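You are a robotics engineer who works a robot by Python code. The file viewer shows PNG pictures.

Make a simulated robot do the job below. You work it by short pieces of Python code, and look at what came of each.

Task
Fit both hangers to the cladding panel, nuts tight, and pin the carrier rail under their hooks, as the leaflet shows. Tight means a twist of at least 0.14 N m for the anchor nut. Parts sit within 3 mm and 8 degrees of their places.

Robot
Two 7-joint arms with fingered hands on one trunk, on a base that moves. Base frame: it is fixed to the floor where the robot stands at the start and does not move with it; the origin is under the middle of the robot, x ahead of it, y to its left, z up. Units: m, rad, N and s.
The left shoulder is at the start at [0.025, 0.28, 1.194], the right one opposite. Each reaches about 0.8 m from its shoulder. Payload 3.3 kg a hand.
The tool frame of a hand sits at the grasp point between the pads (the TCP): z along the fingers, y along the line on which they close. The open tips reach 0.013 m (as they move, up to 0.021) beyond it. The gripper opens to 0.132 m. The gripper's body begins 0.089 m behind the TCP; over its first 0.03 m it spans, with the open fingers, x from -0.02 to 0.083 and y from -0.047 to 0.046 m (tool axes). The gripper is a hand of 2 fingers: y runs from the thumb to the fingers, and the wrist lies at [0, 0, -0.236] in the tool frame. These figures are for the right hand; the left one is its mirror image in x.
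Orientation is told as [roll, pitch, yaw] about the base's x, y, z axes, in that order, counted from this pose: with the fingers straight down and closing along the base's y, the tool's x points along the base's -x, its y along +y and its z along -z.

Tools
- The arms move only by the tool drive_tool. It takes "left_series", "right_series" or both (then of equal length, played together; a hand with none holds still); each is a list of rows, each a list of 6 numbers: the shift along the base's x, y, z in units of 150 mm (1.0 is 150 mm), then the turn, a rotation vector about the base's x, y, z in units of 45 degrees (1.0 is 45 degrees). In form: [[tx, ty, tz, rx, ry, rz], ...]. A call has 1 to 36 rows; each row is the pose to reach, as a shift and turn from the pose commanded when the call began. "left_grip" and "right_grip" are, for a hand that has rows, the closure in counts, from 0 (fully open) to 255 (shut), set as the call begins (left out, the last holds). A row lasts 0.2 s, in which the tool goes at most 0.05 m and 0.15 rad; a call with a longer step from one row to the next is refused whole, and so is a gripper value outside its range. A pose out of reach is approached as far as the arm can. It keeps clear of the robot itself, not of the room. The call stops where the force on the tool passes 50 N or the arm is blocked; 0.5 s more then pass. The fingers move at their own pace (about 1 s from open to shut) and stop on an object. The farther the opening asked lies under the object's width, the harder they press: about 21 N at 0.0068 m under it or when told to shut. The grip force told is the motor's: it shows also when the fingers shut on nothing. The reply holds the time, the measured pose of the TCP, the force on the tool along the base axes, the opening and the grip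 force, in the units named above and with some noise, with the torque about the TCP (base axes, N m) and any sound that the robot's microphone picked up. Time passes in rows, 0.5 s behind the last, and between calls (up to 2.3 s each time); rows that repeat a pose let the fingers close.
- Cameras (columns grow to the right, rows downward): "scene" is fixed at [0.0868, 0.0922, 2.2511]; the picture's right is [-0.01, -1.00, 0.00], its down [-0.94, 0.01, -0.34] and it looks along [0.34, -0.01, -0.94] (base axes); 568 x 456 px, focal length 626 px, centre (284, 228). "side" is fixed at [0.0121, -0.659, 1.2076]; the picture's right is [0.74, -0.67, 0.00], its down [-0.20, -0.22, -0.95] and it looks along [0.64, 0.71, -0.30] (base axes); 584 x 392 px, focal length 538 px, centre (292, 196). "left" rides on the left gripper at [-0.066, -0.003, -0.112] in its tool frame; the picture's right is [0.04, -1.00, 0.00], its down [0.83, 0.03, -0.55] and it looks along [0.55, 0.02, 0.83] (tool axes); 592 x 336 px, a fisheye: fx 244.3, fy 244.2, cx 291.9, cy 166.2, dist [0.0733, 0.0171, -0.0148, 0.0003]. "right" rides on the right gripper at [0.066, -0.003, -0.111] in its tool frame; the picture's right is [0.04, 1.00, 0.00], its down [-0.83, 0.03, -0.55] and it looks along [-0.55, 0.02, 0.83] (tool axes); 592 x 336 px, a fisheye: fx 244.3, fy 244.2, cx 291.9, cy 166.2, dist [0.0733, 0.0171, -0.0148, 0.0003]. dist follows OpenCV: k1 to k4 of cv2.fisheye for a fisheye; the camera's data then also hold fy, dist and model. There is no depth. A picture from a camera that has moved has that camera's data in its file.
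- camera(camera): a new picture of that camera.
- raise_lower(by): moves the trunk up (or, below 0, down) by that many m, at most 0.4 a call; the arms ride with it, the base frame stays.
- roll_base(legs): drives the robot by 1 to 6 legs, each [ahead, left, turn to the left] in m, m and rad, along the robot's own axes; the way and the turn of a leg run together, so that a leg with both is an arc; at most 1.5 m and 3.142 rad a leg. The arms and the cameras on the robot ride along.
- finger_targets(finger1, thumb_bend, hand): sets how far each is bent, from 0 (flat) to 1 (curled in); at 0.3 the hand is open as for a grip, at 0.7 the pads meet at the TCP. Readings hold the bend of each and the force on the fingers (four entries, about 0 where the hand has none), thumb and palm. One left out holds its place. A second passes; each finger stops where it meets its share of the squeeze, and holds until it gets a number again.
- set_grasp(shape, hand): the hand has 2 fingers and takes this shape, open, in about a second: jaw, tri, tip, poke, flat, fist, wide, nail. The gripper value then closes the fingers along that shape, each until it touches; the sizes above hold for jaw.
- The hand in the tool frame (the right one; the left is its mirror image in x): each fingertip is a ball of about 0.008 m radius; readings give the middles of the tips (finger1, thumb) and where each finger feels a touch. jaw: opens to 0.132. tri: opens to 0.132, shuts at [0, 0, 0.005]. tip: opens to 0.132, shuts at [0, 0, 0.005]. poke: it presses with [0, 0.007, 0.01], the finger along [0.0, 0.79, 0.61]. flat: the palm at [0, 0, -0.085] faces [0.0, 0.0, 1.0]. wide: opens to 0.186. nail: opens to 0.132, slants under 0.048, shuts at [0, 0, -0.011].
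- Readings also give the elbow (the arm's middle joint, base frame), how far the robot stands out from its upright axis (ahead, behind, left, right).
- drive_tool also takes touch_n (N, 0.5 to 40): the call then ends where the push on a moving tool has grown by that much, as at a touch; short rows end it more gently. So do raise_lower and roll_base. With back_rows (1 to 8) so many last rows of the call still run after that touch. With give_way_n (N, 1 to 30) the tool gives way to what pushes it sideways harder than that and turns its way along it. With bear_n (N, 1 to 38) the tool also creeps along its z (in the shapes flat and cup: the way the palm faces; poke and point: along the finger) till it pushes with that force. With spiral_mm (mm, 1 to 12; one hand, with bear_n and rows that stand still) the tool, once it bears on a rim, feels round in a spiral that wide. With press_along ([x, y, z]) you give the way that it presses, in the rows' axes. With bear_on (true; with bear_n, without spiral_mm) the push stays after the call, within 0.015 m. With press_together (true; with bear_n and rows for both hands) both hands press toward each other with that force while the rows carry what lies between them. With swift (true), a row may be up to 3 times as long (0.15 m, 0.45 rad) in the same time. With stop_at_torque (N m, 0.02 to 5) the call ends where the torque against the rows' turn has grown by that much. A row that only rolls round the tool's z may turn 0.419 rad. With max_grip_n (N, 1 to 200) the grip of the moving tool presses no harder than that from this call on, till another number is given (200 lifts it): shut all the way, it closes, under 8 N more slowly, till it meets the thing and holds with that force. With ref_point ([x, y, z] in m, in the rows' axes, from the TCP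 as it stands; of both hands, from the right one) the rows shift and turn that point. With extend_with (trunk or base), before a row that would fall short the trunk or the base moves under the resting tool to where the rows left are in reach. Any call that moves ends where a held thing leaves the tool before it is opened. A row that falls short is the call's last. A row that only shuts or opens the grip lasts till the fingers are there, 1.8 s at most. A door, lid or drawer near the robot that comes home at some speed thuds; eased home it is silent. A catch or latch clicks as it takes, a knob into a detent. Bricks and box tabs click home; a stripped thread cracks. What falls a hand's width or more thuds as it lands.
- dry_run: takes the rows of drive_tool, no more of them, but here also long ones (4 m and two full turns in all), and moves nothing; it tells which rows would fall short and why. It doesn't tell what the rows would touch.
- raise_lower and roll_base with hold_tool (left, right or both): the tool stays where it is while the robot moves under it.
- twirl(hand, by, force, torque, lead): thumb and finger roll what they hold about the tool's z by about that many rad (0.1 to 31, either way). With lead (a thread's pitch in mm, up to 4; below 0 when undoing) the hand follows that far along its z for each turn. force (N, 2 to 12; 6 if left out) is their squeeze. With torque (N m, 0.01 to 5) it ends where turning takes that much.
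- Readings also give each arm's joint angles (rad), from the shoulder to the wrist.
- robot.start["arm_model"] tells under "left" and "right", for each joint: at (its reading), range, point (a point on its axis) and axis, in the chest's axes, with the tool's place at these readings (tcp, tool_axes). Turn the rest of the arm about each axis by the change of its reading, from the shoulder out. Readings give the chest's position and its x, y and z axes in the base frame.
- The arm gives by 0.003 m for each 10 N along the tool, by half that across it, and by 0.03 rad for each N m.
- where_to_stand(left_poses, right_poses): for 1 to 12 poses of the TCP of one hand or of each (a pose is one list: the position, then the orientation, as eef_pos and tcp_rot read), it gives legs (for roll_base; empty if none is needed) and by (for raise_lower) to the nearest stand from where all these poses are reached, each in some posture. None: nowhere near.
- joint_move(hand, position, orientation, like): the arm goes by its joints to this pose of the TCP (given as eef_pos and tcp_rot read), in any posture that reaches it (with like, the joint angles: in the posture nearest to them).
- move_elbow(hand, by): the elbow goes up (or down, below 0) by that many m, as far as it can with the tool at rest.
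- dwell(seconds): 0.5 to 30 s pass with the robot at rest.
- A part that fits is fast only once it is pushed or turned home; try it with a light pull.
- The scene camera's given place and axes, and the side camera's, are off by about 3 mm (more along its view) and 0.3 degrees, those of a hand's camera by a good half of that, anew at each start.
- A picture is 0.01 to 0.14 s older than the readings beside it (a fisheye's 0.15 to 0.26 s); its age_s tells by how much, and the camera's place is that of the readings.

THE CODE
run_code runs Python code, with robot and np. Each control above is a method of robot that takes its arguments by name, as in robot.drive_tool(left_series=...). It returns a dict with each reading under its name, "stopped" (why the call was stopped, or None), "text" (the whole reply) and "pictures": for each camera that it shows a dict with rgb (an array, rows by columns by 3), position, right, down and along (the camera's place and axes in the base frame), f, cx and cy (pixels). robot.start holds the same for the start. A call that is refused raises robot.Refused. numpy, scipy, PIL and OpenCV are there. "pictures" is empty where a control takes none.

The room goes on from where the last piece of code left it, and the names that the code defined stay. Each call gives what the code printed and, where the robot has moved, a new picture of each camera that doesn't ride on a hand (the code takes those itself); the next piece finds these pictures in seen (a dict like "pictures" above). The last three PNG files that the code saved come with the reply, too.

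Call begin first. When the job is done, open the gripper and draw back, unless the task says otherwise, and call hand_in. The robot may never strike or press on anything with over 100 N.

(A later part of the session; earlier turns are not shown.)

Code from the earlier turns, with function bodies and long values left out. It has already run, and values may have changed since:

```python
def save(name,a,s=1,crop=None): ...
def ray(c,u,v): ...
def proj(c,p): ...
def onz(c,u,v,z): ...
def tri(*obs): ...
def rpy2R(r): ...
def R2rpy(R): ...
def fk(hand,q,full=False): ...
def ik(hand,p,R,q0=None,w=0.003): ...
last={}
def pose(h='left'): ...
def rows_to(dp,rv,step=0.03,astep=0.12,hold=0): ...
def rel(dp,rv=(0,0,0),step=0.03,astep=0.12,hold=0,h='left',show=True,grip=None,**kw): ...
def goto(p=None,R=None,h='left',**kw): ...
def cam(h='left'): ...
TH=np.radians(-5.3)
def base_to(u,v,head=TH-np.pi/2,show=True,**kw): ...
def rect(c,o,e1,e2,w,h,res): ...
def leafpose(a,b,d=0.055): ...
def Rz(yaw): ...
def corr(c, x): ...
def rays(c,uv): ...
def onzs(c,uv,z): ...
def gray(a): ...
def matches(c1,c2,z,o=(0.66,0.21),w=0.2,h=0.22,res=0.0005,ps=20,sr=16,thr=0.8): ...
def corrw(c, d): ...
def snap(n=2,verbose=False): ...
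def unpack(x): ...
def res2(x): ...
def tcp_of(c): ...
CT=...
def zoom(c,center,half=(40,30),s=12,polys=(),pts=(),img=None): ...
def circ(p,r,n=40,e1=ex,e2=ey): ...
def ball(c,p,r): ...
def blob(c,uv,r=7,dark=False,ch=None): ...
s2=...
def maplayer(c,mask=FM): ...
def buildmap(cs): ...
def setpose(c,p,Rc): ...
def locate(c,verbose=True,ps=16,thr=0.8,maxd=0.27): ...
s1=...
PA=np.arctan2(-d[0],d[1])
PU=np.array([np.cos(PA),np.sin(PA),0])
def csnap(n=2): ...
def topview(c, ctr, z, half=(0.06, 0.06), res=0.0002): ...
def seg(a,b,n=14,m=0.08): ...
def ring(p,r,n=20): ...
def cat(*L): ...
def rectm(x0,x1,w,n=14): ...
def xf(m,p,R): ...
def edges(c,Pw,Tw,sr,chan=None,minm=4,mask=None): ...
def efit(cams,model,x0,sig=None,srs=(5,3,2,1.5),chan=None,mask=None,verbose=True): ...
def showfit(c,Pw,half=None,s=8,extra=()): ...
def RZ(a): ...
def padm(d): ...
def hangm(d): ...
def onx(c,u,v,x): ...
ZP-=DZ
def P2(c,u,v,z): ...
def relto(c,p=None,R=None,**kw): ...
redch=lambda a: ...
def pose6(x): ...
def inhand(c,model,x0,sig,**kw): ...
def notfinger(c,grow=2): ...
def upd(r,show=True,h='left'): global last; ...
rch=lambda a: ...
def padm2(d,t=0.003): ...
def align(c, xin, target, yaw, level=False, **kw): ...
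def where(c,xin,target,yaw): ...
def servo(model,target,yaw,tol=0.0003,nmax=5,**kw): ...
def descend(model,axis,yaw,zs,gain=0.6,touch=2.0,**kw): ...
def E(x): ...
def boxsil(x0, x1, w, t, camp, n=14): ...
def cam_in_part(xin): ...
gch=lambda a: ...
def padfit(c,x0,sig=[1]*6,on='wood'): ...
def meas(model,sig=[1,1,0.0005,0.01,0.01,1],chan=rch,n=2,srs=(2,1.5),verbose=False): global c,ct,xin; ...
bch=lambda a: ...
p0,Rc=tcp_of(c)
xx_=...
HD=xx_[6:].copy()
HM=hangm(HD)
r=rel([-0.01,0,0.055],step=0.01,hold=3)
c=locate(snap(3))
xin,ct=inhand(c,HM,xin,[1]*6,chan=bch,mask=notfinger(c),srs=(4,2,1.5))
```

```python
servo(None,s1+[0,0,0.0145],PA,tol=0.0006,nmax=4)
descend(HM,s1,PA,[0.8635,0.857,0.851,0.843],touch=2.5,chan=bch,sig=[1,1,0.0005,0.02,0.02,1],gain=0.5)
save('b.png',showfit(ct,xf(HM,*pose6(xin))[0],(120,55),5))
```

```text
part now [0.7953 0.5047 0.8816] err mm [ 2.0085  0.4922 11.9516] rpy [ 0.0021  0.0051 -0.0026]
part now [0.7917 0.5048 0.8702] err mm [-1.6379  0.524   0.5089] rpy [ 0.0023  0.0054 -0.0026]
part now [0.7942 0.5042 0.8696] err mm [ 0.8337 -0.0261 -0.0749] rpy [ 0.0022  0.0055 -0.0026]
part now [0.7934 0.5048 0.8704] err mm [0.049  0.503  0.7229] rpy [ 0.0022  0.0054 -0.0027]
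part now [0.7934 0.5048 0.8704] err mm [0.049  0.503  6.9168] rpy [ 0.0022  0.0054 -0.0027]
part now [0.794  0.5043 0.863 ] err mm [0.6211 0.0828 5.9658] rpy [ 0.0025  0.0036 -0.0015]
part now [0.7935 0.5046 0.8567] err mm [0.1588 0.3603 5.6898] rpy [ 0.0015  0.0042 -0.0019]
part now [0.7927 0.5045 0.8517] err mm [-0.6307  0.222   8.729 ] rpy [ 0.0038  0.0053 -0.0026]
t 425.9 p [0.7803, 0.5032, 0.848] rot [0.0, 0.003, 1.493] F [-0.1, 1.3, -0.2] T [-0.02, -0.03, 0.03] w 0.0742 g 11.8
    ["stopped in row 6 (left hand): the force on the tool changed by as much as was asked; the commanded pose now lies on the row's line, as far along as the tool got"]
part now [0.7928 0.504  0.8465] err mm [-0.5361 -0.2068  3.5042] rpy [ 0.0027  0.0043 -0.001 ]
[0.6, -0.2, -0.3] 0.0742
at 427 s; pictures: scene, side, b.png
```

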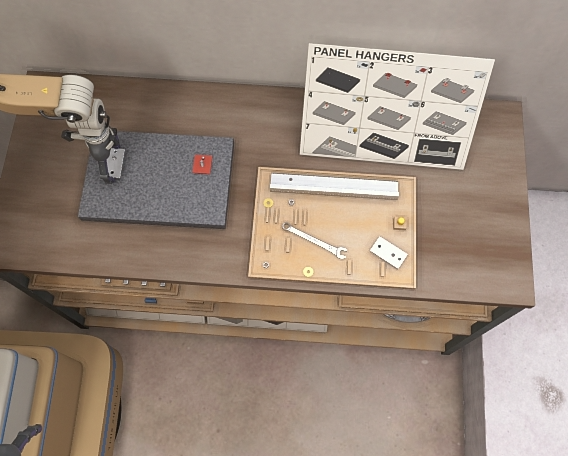

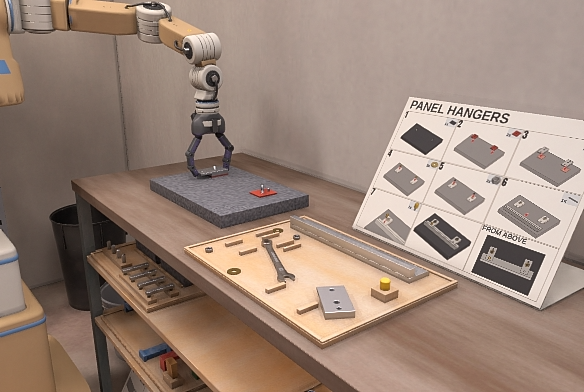

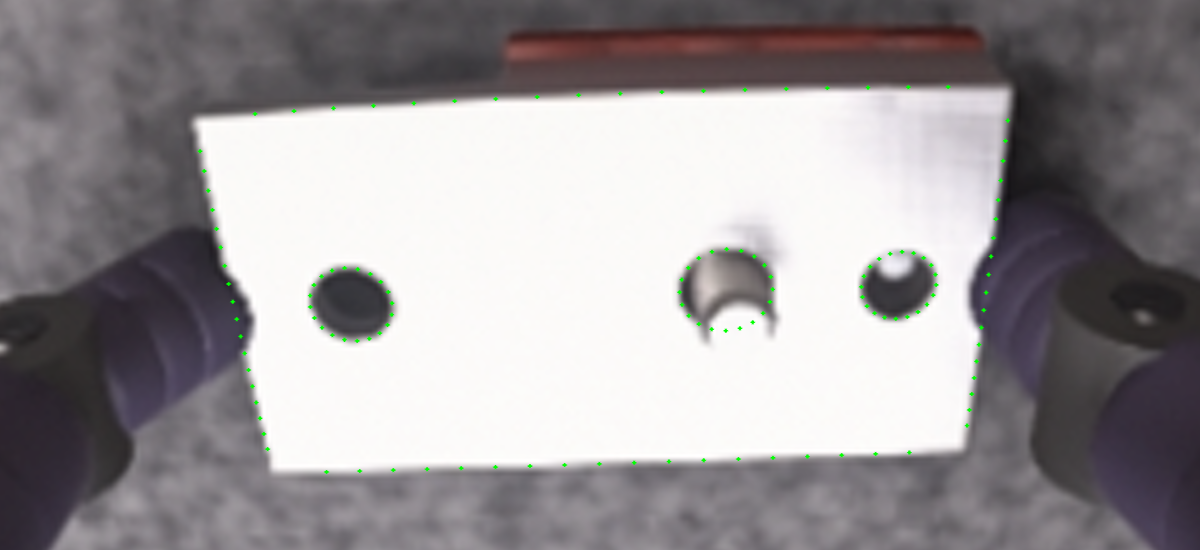

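```python
r=rel([0,0,0],hold=6,bear_n=2.5)
meas(HM,chan=bch,sig=[1,1,0.0005,0.02,0.02,1]);where(c,xin,s1,PA)
r=rel([0,0,0],grip=75,hold=4)
r=rel([0,0,0.04],step=0.01)
c=locate(snap())
xH1=efit([c],lambda x:xf(HM,x[:3],E(x[3:])),[*s1[:2],0.8455,0,0,PA],chan=bch);print(xH1[:3]-[*s1[:2],ZP],xH1[3:]-[0,0,PA])
save('a.png',showfit(c,xf(HM,xH1[:3],E(xH1[3:]))[0],(80,45),6))
goto([0.70,0.50,0.895],step=0.02)
base_to(0.155,0.60)
base_to(0.155,0.26)
r=rel([0,0,0],grip=148,hold=5,show=False)
goto([0.545,-0.168,0.865],Rz(np.radians(54)))
c=csnap();save('c.png',c['rgb'],2)
```

```text
t 428.5 p [0.7793, 0.5035, 0.8483] rot [0.0, 0.003, 1.493] F [-1.0, 0.7, 2.2] T [0.02, -0.06, 0.03] w 0.0742 g 12.2
part now [0.793  0.5042 0.8465] err mm [-0.3733 -0.0393 -8.6598] rpy [ 0.0018  0.0043 -0.0008]
t 431.5 p [0.7795, 0.504, 0.8483] rot [0.002, 0.003, 1.493] F [-0.9, -0.3, 0.3] T [-0.02, -0.03, 0.0] w 0.0918 g 0.1
t 432.7 p [0.7794, 0.5021, 0.8875] rot [0.0, 0.004, 1.493] F [-0.4, -0.1, 0.7] T [-0.04, 0.0, 0.01] w 0.0918 g 0.0
loc n 704 med 0.032 tcp [0.7797 0.5036 0.8875] [0.0001 0.0026 1.4924] read-loc [-0.3265 -1.0021 -0.0445]
fit n 130 / 132 med px 0.16 inl 0.97 [ 0.793   0.5044  0.847  -0.0017  0.0025 -0.0789]
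[-0.0003  0.0002  0.0169] [-0.0017  0.0025  0.0007]
t 435.9 p [0.7008, 0.5009, 0.8947] rot [0.0, 0.002, 1.492] F [-0.3, 0.2, 0.7] T [0.01, -0.01, 0.0] w 0.0919 g 0.1
t 439.3 p [0.6621, 0.1664, 0.8962] rot [0.003, 0.003, 1.455] F [0.2, -0.4, 0.0] T [0.0, 0.02, -0.01] w 0.0919 g 0.0
base u,v,head 0.15522665084406287 0.6077366344624416 -1.671
t 442.5 p [0.6288, -0.1826, 0.8956] rot [0.001, 0.003, 1.454] F [-0.1, -0.1, 0.0] T [-0.01, 0.04, 0.03] w 0.0919 g 0.1
base u,v,head 0.15535029858164687 0.2556427482456585 -1.674
t 446.2 p [0.5456, -0.1652, 0.8674] rot [-0.004, -0.003, 0.937] F [-0.2, 0.2, -0.2] T [0.0, 0.0, -0.02] w 0.0548 g 0.1
at 447 s; pictures: scene, side, a.png, c.png
```

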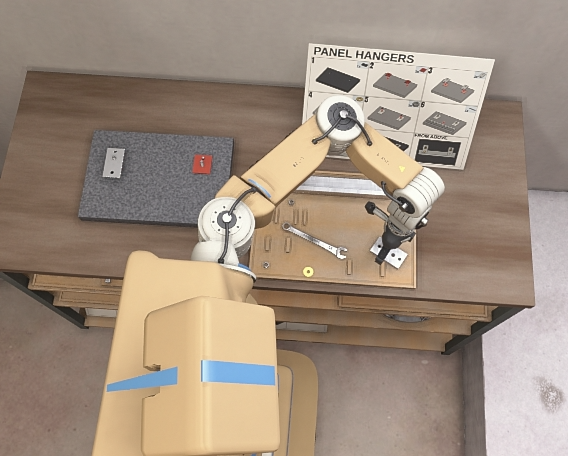

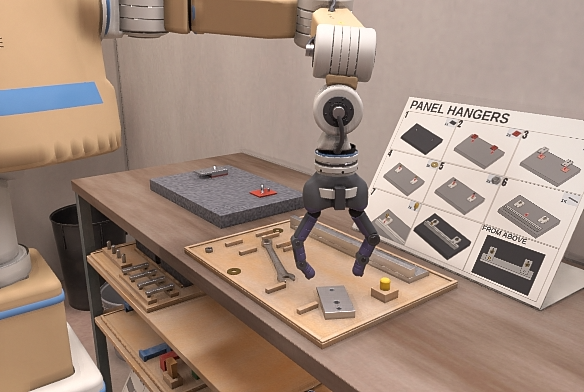

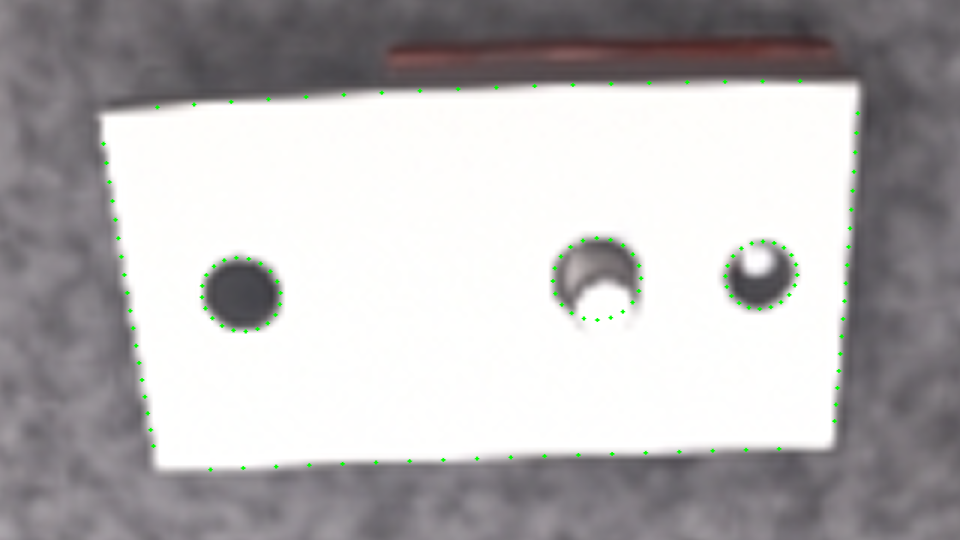

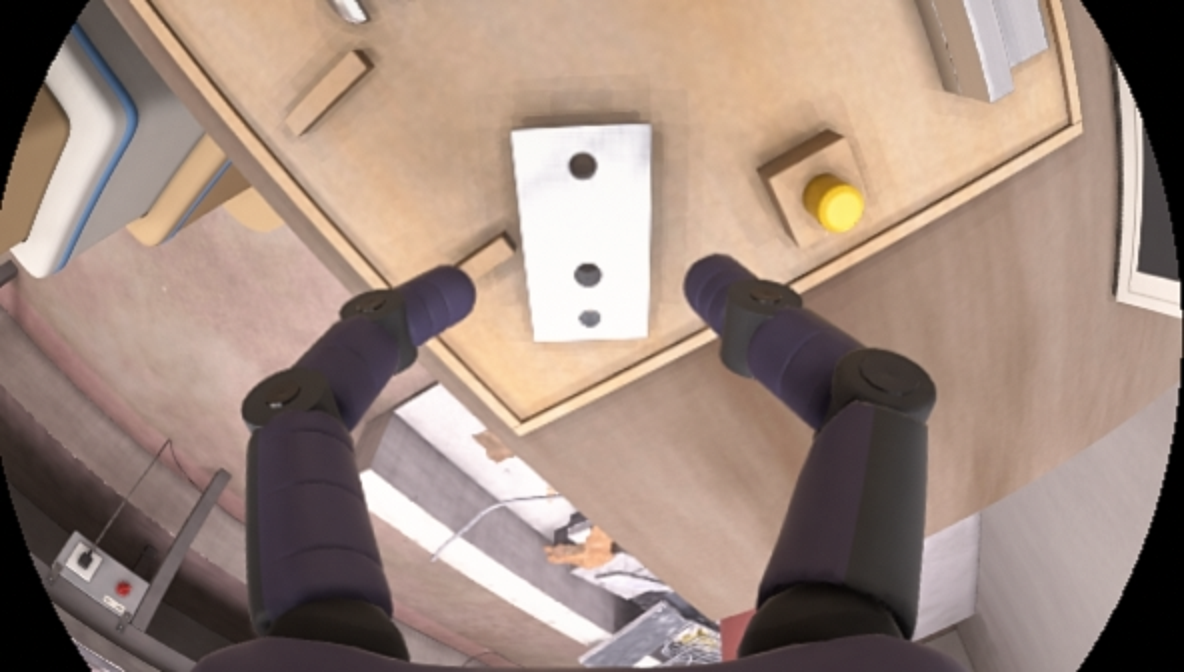

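```python
xh=efit([c],lambda x:xf(HM,x[:3],RZ(x[3])),[*P2(c,587,274,0.822)[:2],0.822,np.radians(-126)],chan=bch,srs=(8,5,3,2,1.5))
hd=RZ(xh[3])[:,0];ctr=xh[:3]-hd*0.012
r=rel([0,0,0],grip=80,hold=4,show=False)
relto(c,ctr+[0,0,0.025],Rz(xh[3]+np.pi/2))
c=csnap()
xin=np.array([0,-0.012,0.025,0,0,-np.pi/2])
xin,ct=inhand(c,HM,xin,[1,1,1,0.01,0.01,1],chan=bch,mask=notfinger(c),srs=(8,6,4,2,1.5))
p0,Rc=tcp_of(c)
assert np.abs(xin[:2]-[0,-0.012]).max()<0.004
r=rel(Rc@(xin[:3]-[0.0,-0.0128,0.008]),step=0.006)
r=rel([0,0,-0.012],step=0.0015,touch_n=2)
rel([0,0,0.0012],show=False)
c=csnap();xin[:3]=[0,-0.0128,0.002]
xin,ct=inhand(c,HM,xin,[1,1,1,0.01,0.01,1],chan=bch,mask=notfinger(c),srs=(8,6,4,2,1.5))
save('b.png',showfit(ct,xf(HM,*pose6(xin))[0],(120,55),5))
```

```text
fit n 132 / 132 med px 0.15 inl 1.0 [ 0.5373 -0.1798  0.8222 -2.199 ]
t 452.2 p [0.5449, -0.1713, 0.8468] rot [0.002, 0.007, -0.625] F [0.3, -0.7, 0.3] T [0.02, -0.02, 0.01] w 0.0886 g 0.0
fit n 132 / 132 med px 0.11 inl 1.0 [ 0.0008 -0.0103  0.0251 -0.0044 -0.0086 -1.5624]
t 454.2 p [0.5431, -0.1675, 0.8282] rot [0.002, 0.007, -0.623] F [0.3, 0.1, -0.7] T [-0.01, -0.01, 0.04] w 0.0886 g 0.1
t 455.8 p [0.5445, -0.167, 0.8229] rot [0.002, 0.007, -0.623] F [0.9, 0.5, -0.1] T [-0.01, 0.0, -0.02] w 0.0886 g 0.0
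    ["stopped in row 6 (left hand): the force on the tool changed by as much as was asked; the commanded pose now lies on the row's line, as far along as the tool got"]
fit n 132 / 132 med px 0.12 inl 1.0 [ 0.     -0.014   0.0027  0.0006 -0.0079 -1.5647]
at 457 s; pictures: scene, side, b.png
```

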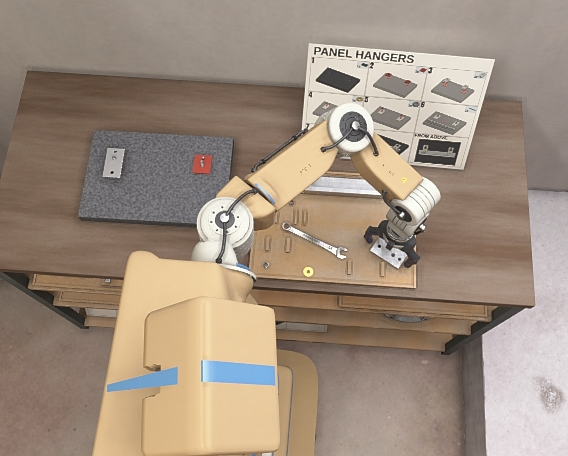

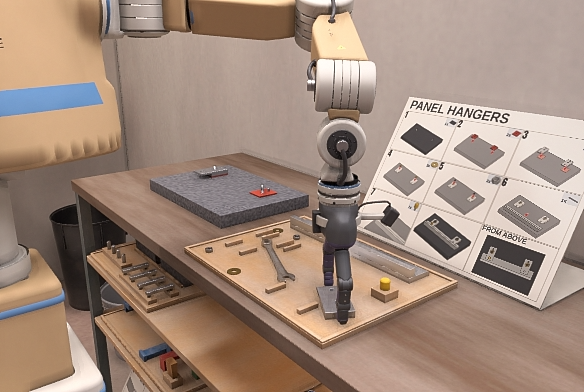

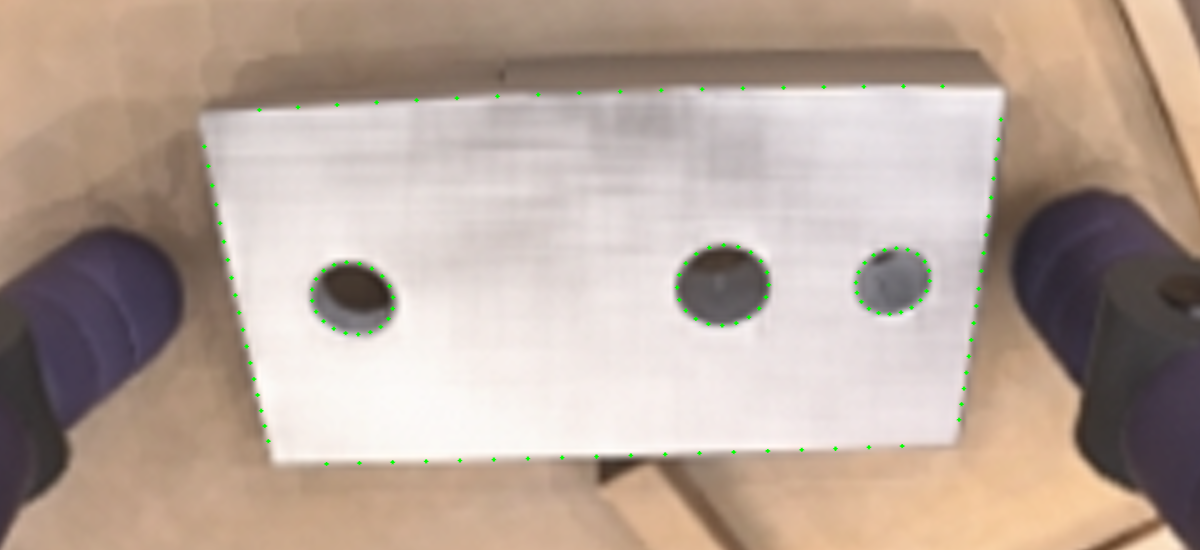

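```python
rel([0,0,-0.0006],show=False)
r=rel([0,0,0],hold=6,grip=255,max_grip_n=12);print(r['left_fingertips'],r['left_finger forces'])
r=rel([0,0,0.008],step=0.002,hold=3)
c=csnap();xin,ct=inhand(c,HM,xin,[1]*6,chan=bch,mask=notfinger(c),srs=(4,2,1.5))
assert xin[2]<0.004
r=rel([0,0,0.058],step=0.01)
goto([0.64,-0.13,0.89],Rz(PA+np.pi/2),astep=0.1)
base_to(0.155,0.70)
goto(s2-PU*0.013+[0,0,0.03],Rz(PA+np.pi/2),step=0.012)
c=locate(snap(3))
xin,ct=inhand(c,HM,xin,[1]*6,chan=bch,mask=notfinger(c),srs=(4,2,1.5))
where(c,xin,s2,PA)
save('b.png',showfit(ct,xf(HM,*pose6(xin))[0],(120,55),5))
```

```text
t 459.7 p [0.5456, -0.1691, 0.8238] rot [0.002, 0.007, -0.623] F [-0.3, -0.2, 0.4] T [0.0, 0.02, 0.0] w 0.0744 g 12.6
[[0.0006, 0.0442, 0.0046], [0.0003, -0.0474, 0.0052]] [11.1, 0.1, 0.1, 0.1, 11.3, 0.1]
t 461.2 p [0.546, -0.1682, 0.8302] rot [0.002, 0.007, -0.623] F [0.9, -0.3, -1.2] T [0.0, -0.02, 0.0] w 0.0744 g 12.6
fit n 117 / 132 med px 0.15 inl 0.98 [ 0.0001 -0.0133  0.0021  0.0026 -0.0113 -1.5678]
t 463.9 p [0.546, -0.1676, 0.8898] rot [0.002, 0.007, -0.623] F [-0.2, -0.3, -0.4] T [-0.02, -0.01, 0.01] w 0.0744 g 11.2
t 468.7 p [0.64, -0.1327, 0.889] rot [0.003, -0.004, 1.488] F [0.4, 0.3, -1.2] T [0.03, 0.04, 0.02] w 0.0744 g 11.7
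t 471.4 p [0.6782, 0.3, 0.8883] rot [0.003, -0.007, 1.48] F [0.0, -0.3, -0.7] T [-0.02, -0.01, 0.0] w 0.0744 g 12.0
base u,v,head 0.15720621060015214 0.6979049844704798 -1.678
t 473.4 p [0.763, 0.2873, 0.8854] rot [-0.002, 0.001, 1.489] F [-0.2, 0.7, -1.3] T [0.0, 0.04, -0.03] w 0.0744 g 12.0
loc n 368 med 0.035 tcp [0.7615 0.2867 0.8857] [-0.0045  0.0019  1.4898] read-loc [ 1.4122  0.6219 -0.3914]
fit n 116 / 132 med px 0.12 inl 1.0 [ 0.0001 -0.0134  0.002   0.0063 -0.0128 -1.5672]
part now [0.7748 0.2855 0.8837] err mm [-0.982   1.3098 28.2661] rpy [ 0.0103 -0.0004 -0.0049]
at 474 s; pictures: scene, side, b.png
```

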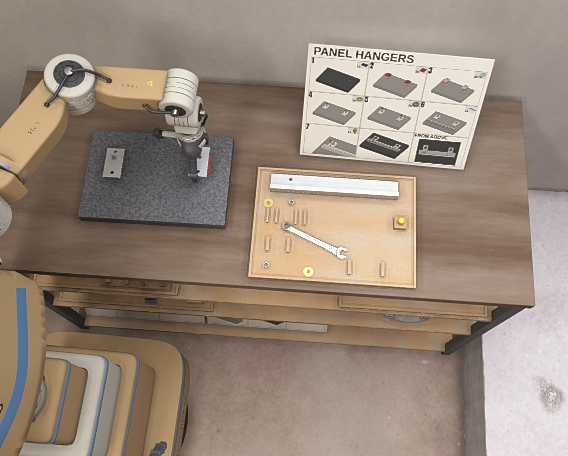

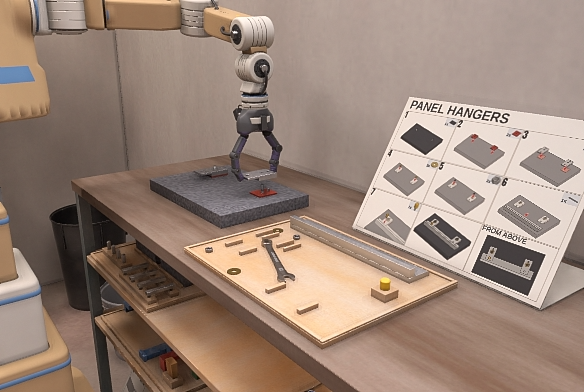

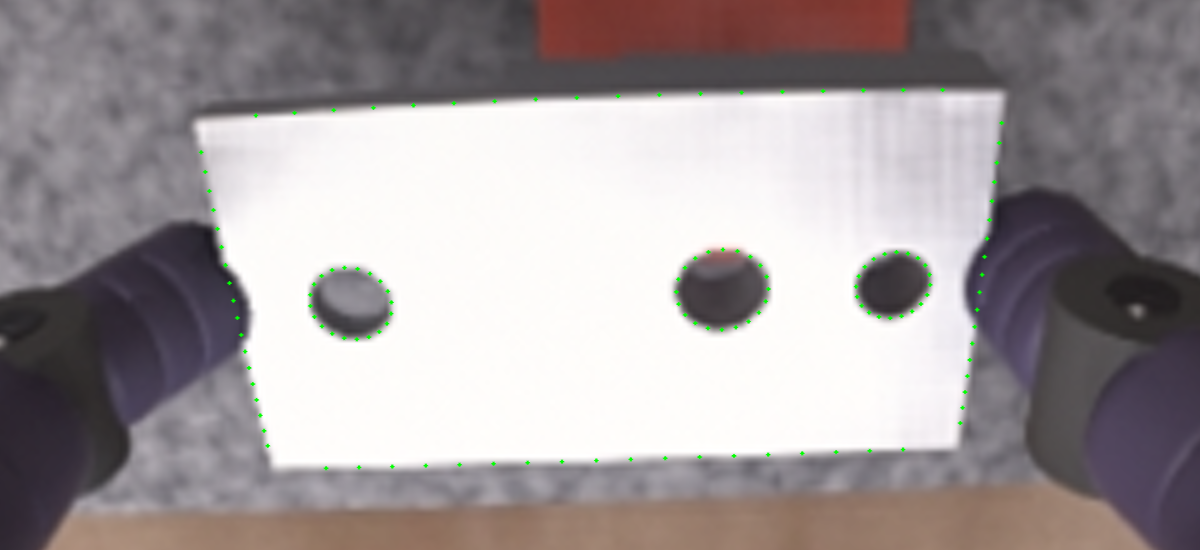

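```python
servo(None,s2+[0,0,0.0148],PA,tol=0.0006,nmax=5)
descend(HM,s2,PA,[0.8635,0.857,0.851,0.844],touch=2.5,chan=bch,sig=[1,1,0.0005,0.02,0.02,1],gain=0.5)
save('b.png',showfit(ct,xf(HM,*pose6(xin))[0],(120,55),5))
```

```text
part now [0.7748 0.2855 0.8837] err mm [-0.982   1.3098 13.4661] rpy [ 0.0103 -0.0004 -0.0049]
part now [0.7767 0.2839 0.8698] err mm [ 0.9405 -0.2161 -0.4157] rpy [ 0.0106  0.0001 -0.0049]
part now [0.7758 0.2846 0.8707] err mm [0.0071 0.4441 0.4243] rpy [ 0.0105  0.     -0.0049]
part now [0.7758 0.2846 0.8707] err mm [0.0071 0.4441 7.1694] rpy [ 0.0105  0.     -0.0049]
part now [0.7749 0.2838 0.8632] err mm [-0.9098 -0.3107  6.2239] rpy [ 0.0127  0.0007 -0.0044]
part now [0.7754 0.2847 0.857 ] err mm [-0.4103  0.5664  6.0068] rpy [ 0.0145  0.0007 -0.0043]
part now [0.775  0.284  0.8506] err mm [-0.7681 -0.1724  6.6149] rpy [ 0.0136  0.0004 -0.0032]
t 487.4 p [0.7641, 0.2855, 0.8488] rot [-0.001, 0.0, 1.491] F [-0.3, -0.1, 0.3] T [-0.01, 0.0, 0.0] w 0.0744 g 12.2
    ["stopped in row 5 (left hand): the force on the tool changed by as much as was asked; the commanded pose now lies on the row's line, as far along as the tool got"]
part now [0.7764 0.2844 0.8469] err mm [0.6413 0.2786 2.8715] rpy [ 0.0009  0.0019 -0.0034]
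[0.3, -0.5, 0.6] 0.0744
at 488 s; pictures: scene, side, b.png
```

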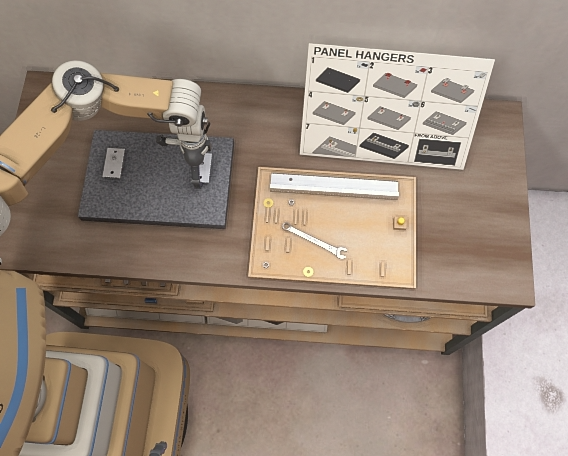

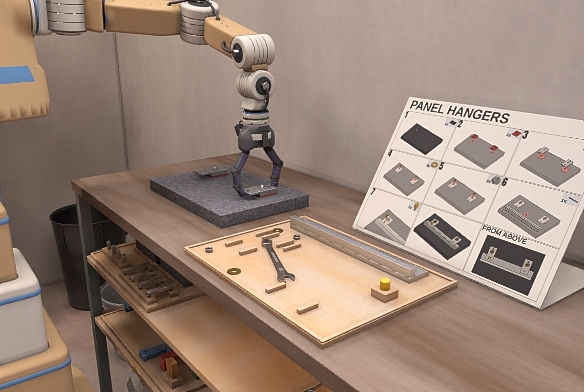

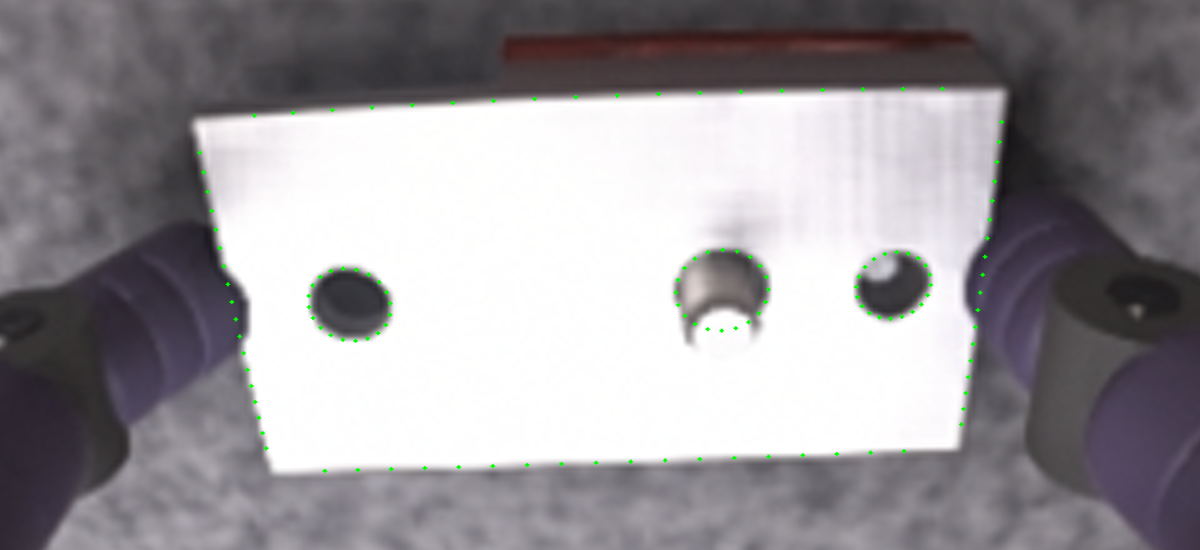

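```python
r=rel([0,0,0],grip=75,hold=4)
r=rel([0,0,0.04],step=0.01)
c=locate(snap())
xH2=efit([c],lambda x:xf(HM,x[:3],E(x[3:])),[*s2[:2],0.8465,0,0,PA],chan=bch);print(xH2[:3]-[*s2[:2],ZP],xH2[3:]-[0,0,PA])
goto([0.66,0.28,0.895],step=0.02)
upd(robot.set_grasp(shape='nail',hand='left'),False)
base_to(0.14,0.47)
r=rel([0,0,0],grip=196,hold=5);print(r['left_fingertips'])
goto([0.50,0.028,0.85],Rz(TH))
c=csnap(3);save('c.png',c['rgb'],2);print(last['left_joint angles'])
```

```text
t 490.4 p [0.7642, 0.2859, 0.8488] rot [-0.002, -0.001, 1.491] F [-0.8, 0.1, -0.3] T [-0.01, -0.03, 0.01] w 0.0933 g 0.2
t 491.7 p [0.765, 0.2856, 0.8874] rot [-0.002, 0.0, 1.491] F [0.0, -0.1, -0.1] T [0.02, -0.03, -0.01] w 0.0933 g 0.0
loc n 465 med 0.036 tcp [0.7638 0.2864 0.8882] [-0.0047  0.0021  1.4901] read-loc [-0.3398  0.2016  0.3146]
fit n 129 / 132 med px 0.18 inl 0.98 [ 0.7763  0.2846  0.8476 -0.0013 -0.0019 -0.0805]
[0.0005 0.0005 0.0175] [-0.0013 -0.0019 -0.0009]
t 494.3 p [0.6608, 0.281, 0.8939] rot [-0.005, -0.001, 1.49] F [-0.2, -0.4, -0.3] T [0.02, -0.01, -0.01] w 0.0933 g 0.1
t 497.8 p [0.6255, 0.0562, 0.8945] rot [-0.003, -0.001, 1.49] F [-0.4, 0.5, -0.4] T [0.03, -0.02, 0.0] w 0.1317 g 0.1
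base u,v,head 0.13915319801680343 0.46705044425810827 -1.677
t 500.9 p [0.6262, 0.0571, 0.8943] rot [-0.003, -0.001, 1.49] F [0.4, 0.1, 0.0] T [0.0, -0.01, 0.01] w 0.0316 g 0.0
[[-0.0002, 0.0231, -0.0109], [-0.0003, -0.0251, -0.0112]]
t 504.2 p [0.5007, 0.0273, 0.8519] rot [-0.001, 0.003, -0.096] F [0.9, 0.3, -0.3] T [-0.01, -0.03, 0.0] w 0.0316 g 0.1
[1.461, 0.845, -1.726, 1.609, -1.319, -0.096, -0.798]
at 505 s; pictures: scene, side, c.png
```

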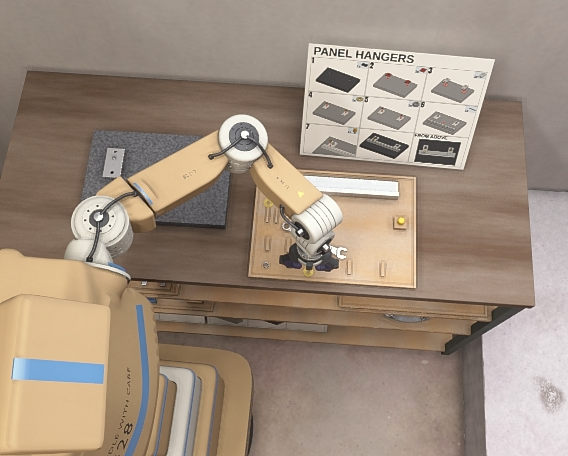

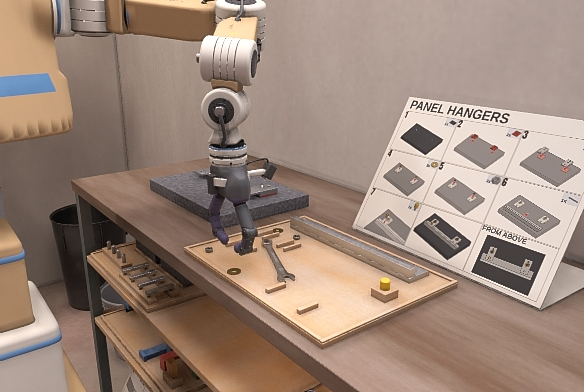

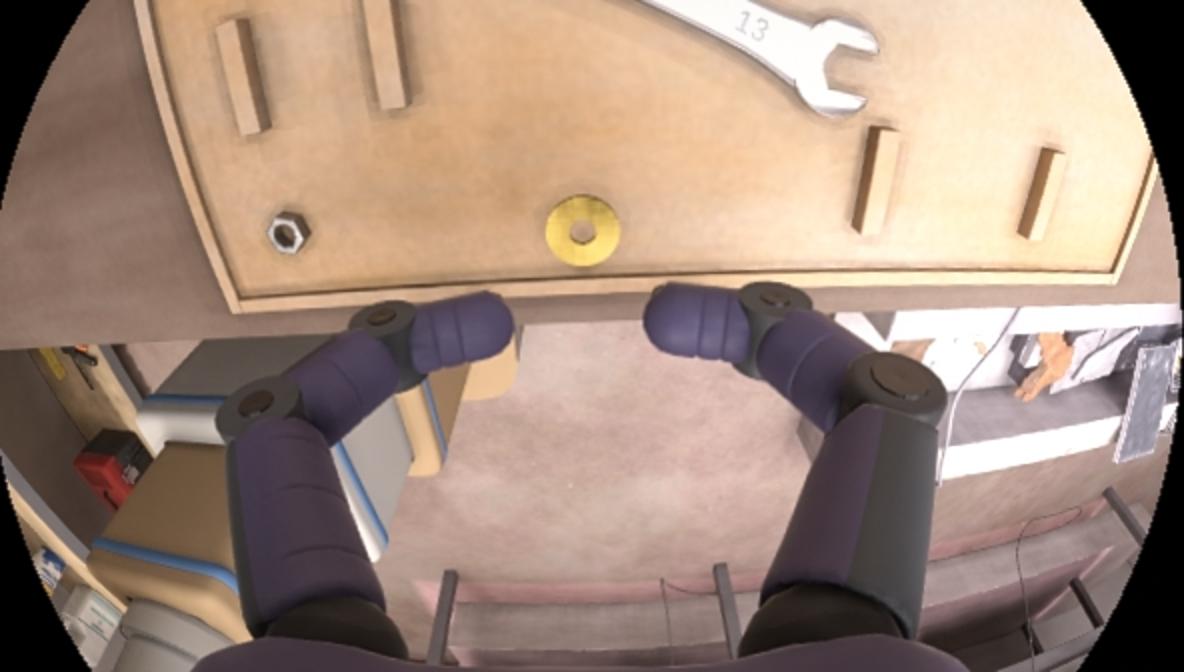

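```python
def washm(ro,ri): return cat(ring((0,0,0),ro,36),ring((0,0,0),ri,20))
ych=lambda a:(a[...,0]+a[...,1])/2-a[...,2]
xw=efit([c],lambda x:xf(washm(x[3],x[4]),x[:3],np.eye(3)),[*P2(c,583,230,0.8118),0.012,0.0043],sig=[1,1,1e-5,1,1],chan=ych,srs=(4,3,2))
xw=efit([c],lambda x:xf(washm(x[3],x[4]),x[:3],np.eye(3)),xw,sig=[1,1,1e-5,1,1],chan=bch,srs=(1.5,1.5))
save('a.png',showfit(c,xf(washm(*xw[3:]),xw[:3],np.eye(3))[0],(30,30),12))
WM=washm(*xw[3:]);p0,Rc=tcp_of(c)
relto(c,xw[:3]+[0,0,0.003]+Rc@[0,0.0008,0],step=0.008)
c=csnap(3)
xw=efit([c],lambda x:xf(washm(x[3],x[4]),x[:3],np.eye(3)),xw,sig=[1,1,1e-5,1,1],chan=ych,srs=(4,3,2),mask=notfinger(c))
p0,Rc=tcp_of(c);print(Rc.T@(xw[:3]-p0),p0)
save('b.png',showfit(c,xf(washm(*xw[3:]),xw[:3],np.eye(3))[0],(70,40),8))
```

```text
fit n 56 / 56 med px 0.08 inl 1.0 [0.5021 0.0259 0.8118 0.012  0.0043]
fit n 51 / 56 med px 0.3 inl 0.57 [0.5019 0.0259 0.8118 0.012  0.0043]
t 506.5 p [0.5017, 0.0266, 0.812] rot [0.0, 0.003, -0.094] F [0.4, -0.2, 0.4] T [0.0, 0.02, 0.01] w 0.0316 g 0.0
fit n 56 / 56 med px 0.07 inl 1.0 [0.5029 0.0242 0.8118 0.0119 0.0042]
[-0.0013 -0.0023  0.0005] [0.5018 0.0266 0.8123]
at 508 s; pictures: scene, side, a.png, b.png
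```

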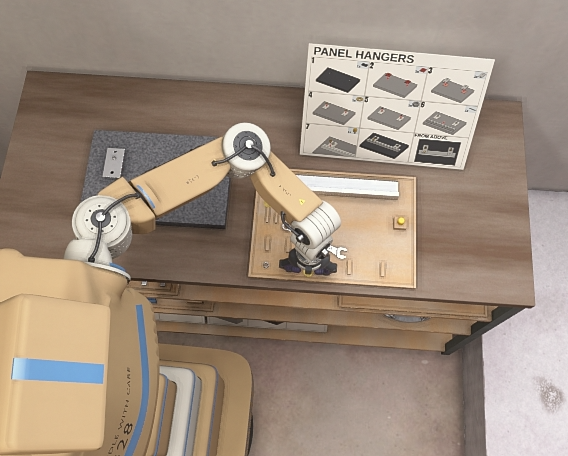

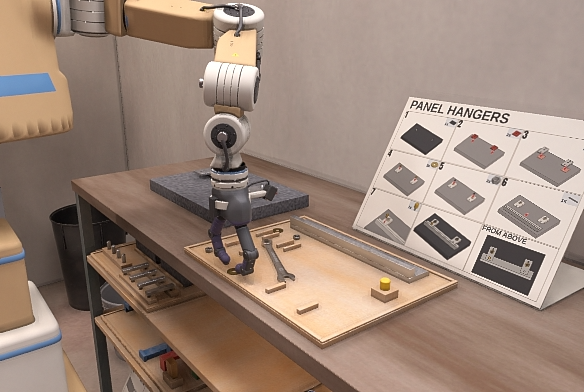

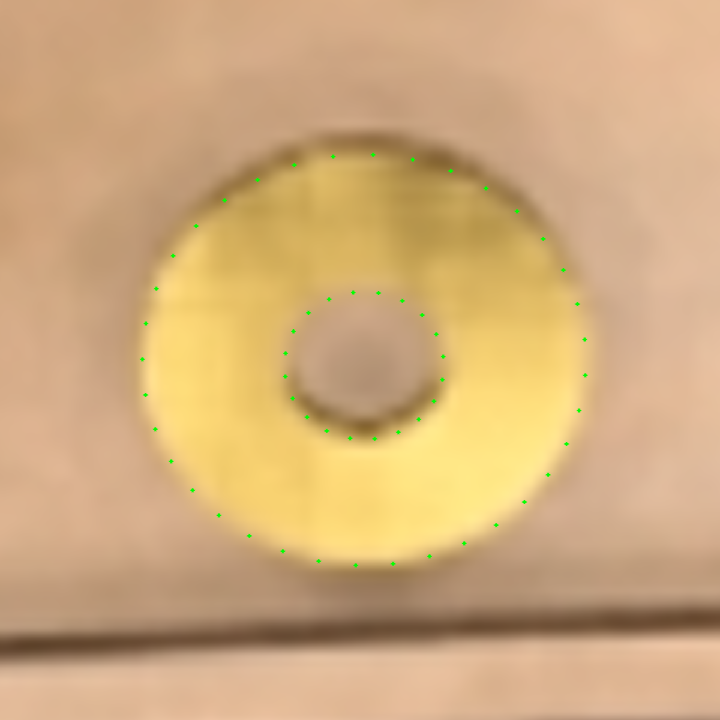

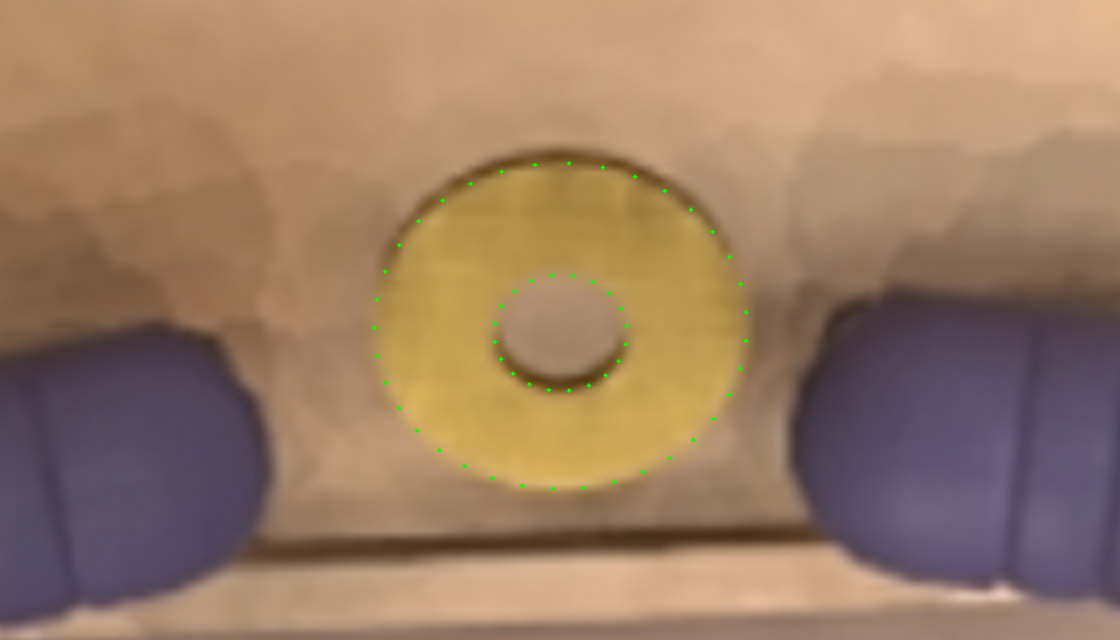

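```python
WM=washm(0.012,0.00425)
def wfit(c,x0,sig=[1,1,0.0004,0.003,0.003,1e-6],srs=(5,3,2),verbose=True):
    return inhand(c,WM,x0,sig,chan=ych,mask=notfinger(c),srs=srs,verbose=verbose)
d=Rc.T@(xw[:3]-p0)
rel(Rc@[d[0],d[1]+0.0006,0],show=False)
r=rel([0,0,-0.010],step=0.0012,touch_n=2.5)
c=csnap();xin,ct=wfit(c,[0,0,-0.005,0,0,0])
if abs(xin[0])>0.0007 or abs(xin[1]+0.0006)>0.0015:
    rel(Rc@[xin[0],xin[1]+0.0006,-0.002],show=False);r=rel([0,0,-0.006],step=0.0012,touch_n=2.5);c=csnap();xin,ct=wfit(c,[0,0,-0.005,0,0,0])
r=rel([0,0,0],hold=8,bear_n=3);print(r['left_fingertips'],r['left_finger forces'])
r=rel([0,0,0],hold=8,grip=255,max_grip_n=5,bear_n=3);print(r['left_fingertips'],r['left_finger forces'])
c=csnap();save('a.png',zoom(c,(290,155),(60,35),9));xin,ct=wfit(c,xin,[1,1,0.002,0.1,0.1,1e-6])
STRICT=False
r=rel([0,0,0.004],step=0.002);print(r['left_fingertips'],r['left_finger forces'])
STRICT=True
c=csnap();save('b.png',zoom(c,(290,155),(60,35),9));xin,ct=wfit(c,xin,[1,1,0.002,0.1,0.1,1e-6])
```

```text
t 510.2 p [0.5015, 0.0247, 0.8064] rot [-0.002, 0.001, -0.093] F [-0.3, 0.1, 1.1] T [0.03, -0.04, 0.01] w 0.0298 g 0.0
    ["stopped in row 9 (left hand): the force on the tool changed by as much as was asked; the commanded pose now lies on the row's line, as far along as the tool got"]
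fit n 56 / 56 med px 0.07 inl 1.0 [ 0.0002  0.0004 -0.0051 -0.0001  0.0003  0.    ]
t 513.2 p [0.5013, 0.0245, 0.8061] rot [0.0, 0.001, -0.093] F [0.5, 1.2, 4.2] T [0.0, 0.01, 0.02] w 0.0302 g 0.1
[[-0.0002, 0.0231, -0.0109], [0.0005, -0.024, -0.0109]] [2.9, 0.0, 0.1, 0.0, 0.3, 0.1]
t 515.2 p [0.5012, 0.0256, 0.8056] rot [-0.002, 0.001, -0.093] F [-0.6, 1.0, 3.4] T [0.04, -0.02, 0.02] w 0.0179 g 4.5
[[-0.0001, 0.0161, -0.0111], [0.0001, -0.0175, -0.0116]] [6.0, 0.1, 0.1, 0.0, 5.1, 0.1]
fit n 47 / 56 med px 0.07 inl 0.96 [-0.0002 -0.0013 -0.0059 -0.0092  0.0022  0.    ]
t 517.1 p [0.5023, 0.0243, 0.8091] rot [-0.002, 0.001, -0.093] F [-0.4, -0.6, -0.2] T [0.0, 0.07, -0.02] w 0.0174 g 4.8
[[-0.0001, 0.0161, -0.0111], [0.0001, -0.0175, -0.0116]] [3.7, 0.0, 0.0, 0.0, 3.7, 0.0]
fit n 47 / 56 med px 0.08 inl 0.98 [-0.0001 -0.0014 -0.0053 -0.0084  0.028  -0.    ]
at 518 s; pictures: scene, side, a.png, b.png
```

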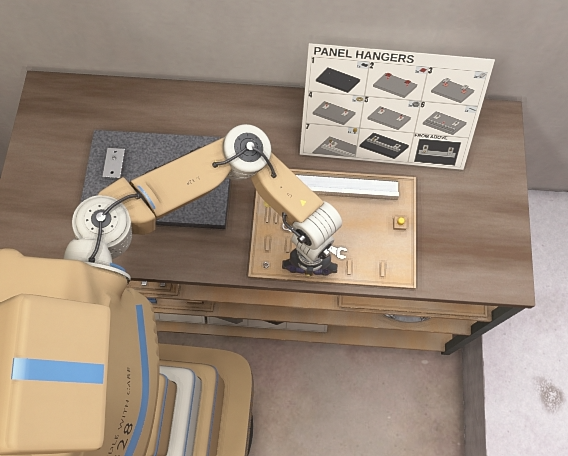

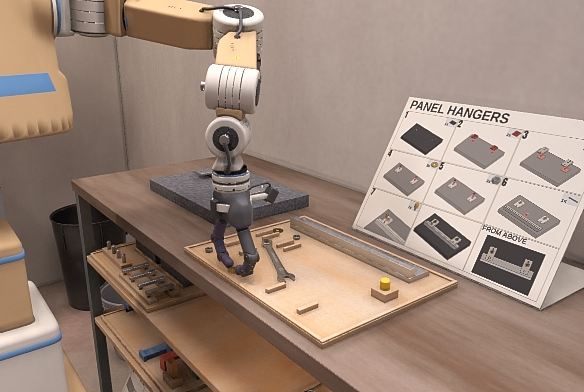

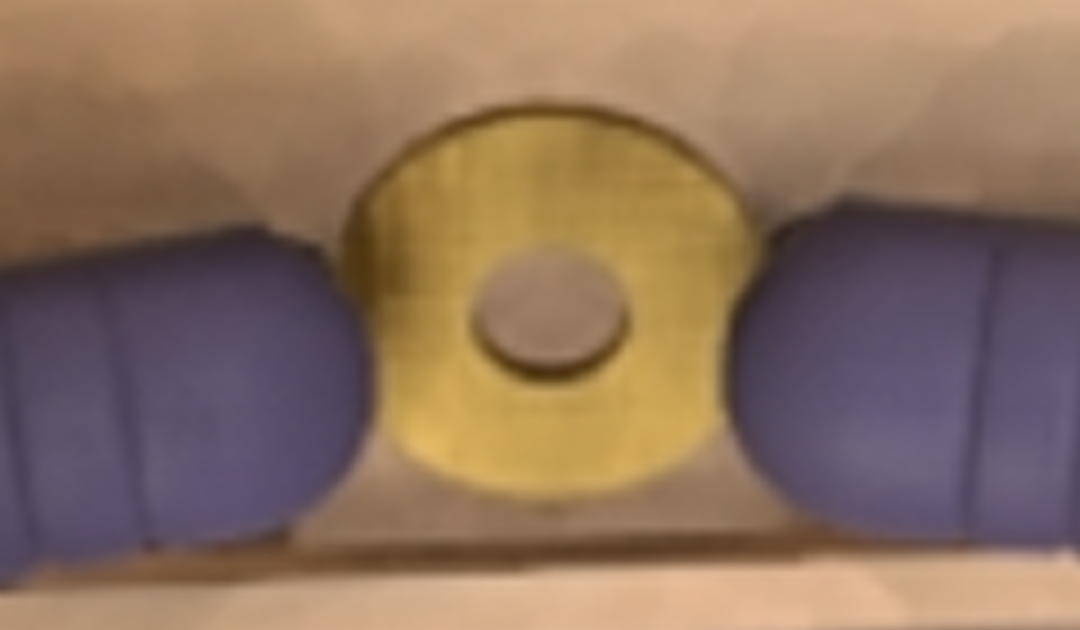

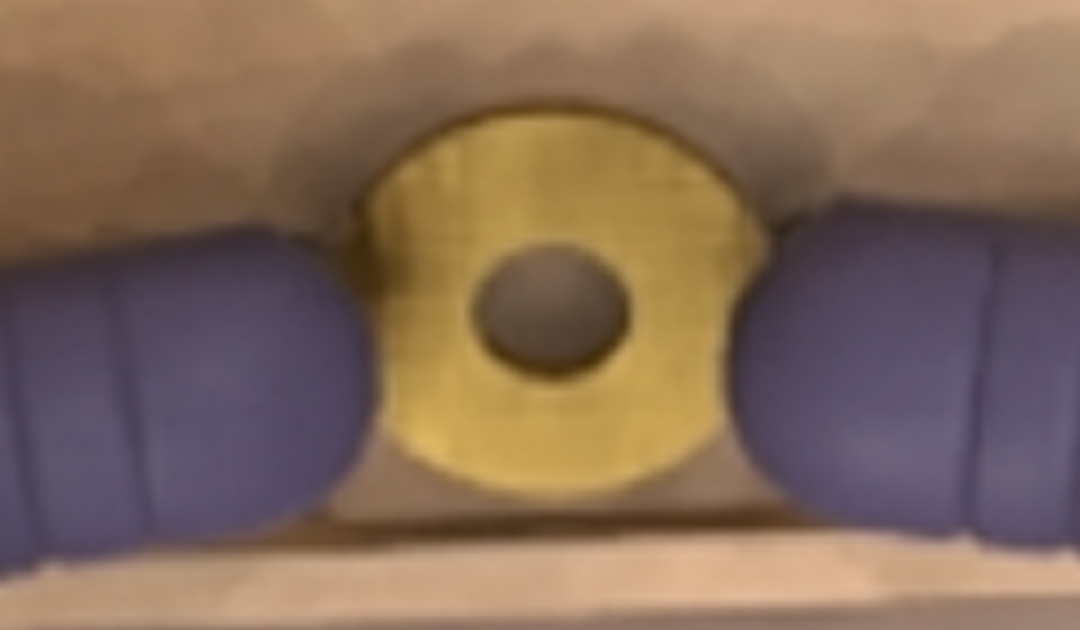

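```python
rel([0,0,0.0095],step=0.002)
rel(np.r_[np.array([0.565,0.073])-pose()[0][:2],0],step=0.004)
c=csnap();save('a.png',zoom(c,(290,150),(90,55),6));xin,ct=wfit(c,xin,[1,1,0.002,0.1,0.1,1e-6]);print(tcp_of(c)[0])
```

```text
t 519.5 p [0.5012, 0.0244, 0.8182] rot [-0.002, 0.001, -0.093] F [0.2, -0.2, -0.6] T [-0.02, -0.02, -0.02] w 0.0174 g 5.1
t 524.0 p [0.5657, 0.0733, 0.8191] rot [-0.002, 0.001, -0.093] F [-0.5, -0.6, -1.1] T [0.01, 0.03, 0.01] w 0.0174 g 4.4
fit n 47 / 56 med px 0.18 inl 0.87 [ 0.0001 -0.0015 -0.0045 -0.0017  0.0796 -0.    ]
[0.5664 0.0727 0.8191]
at 526 s; pictures: scene, side, a.png
```

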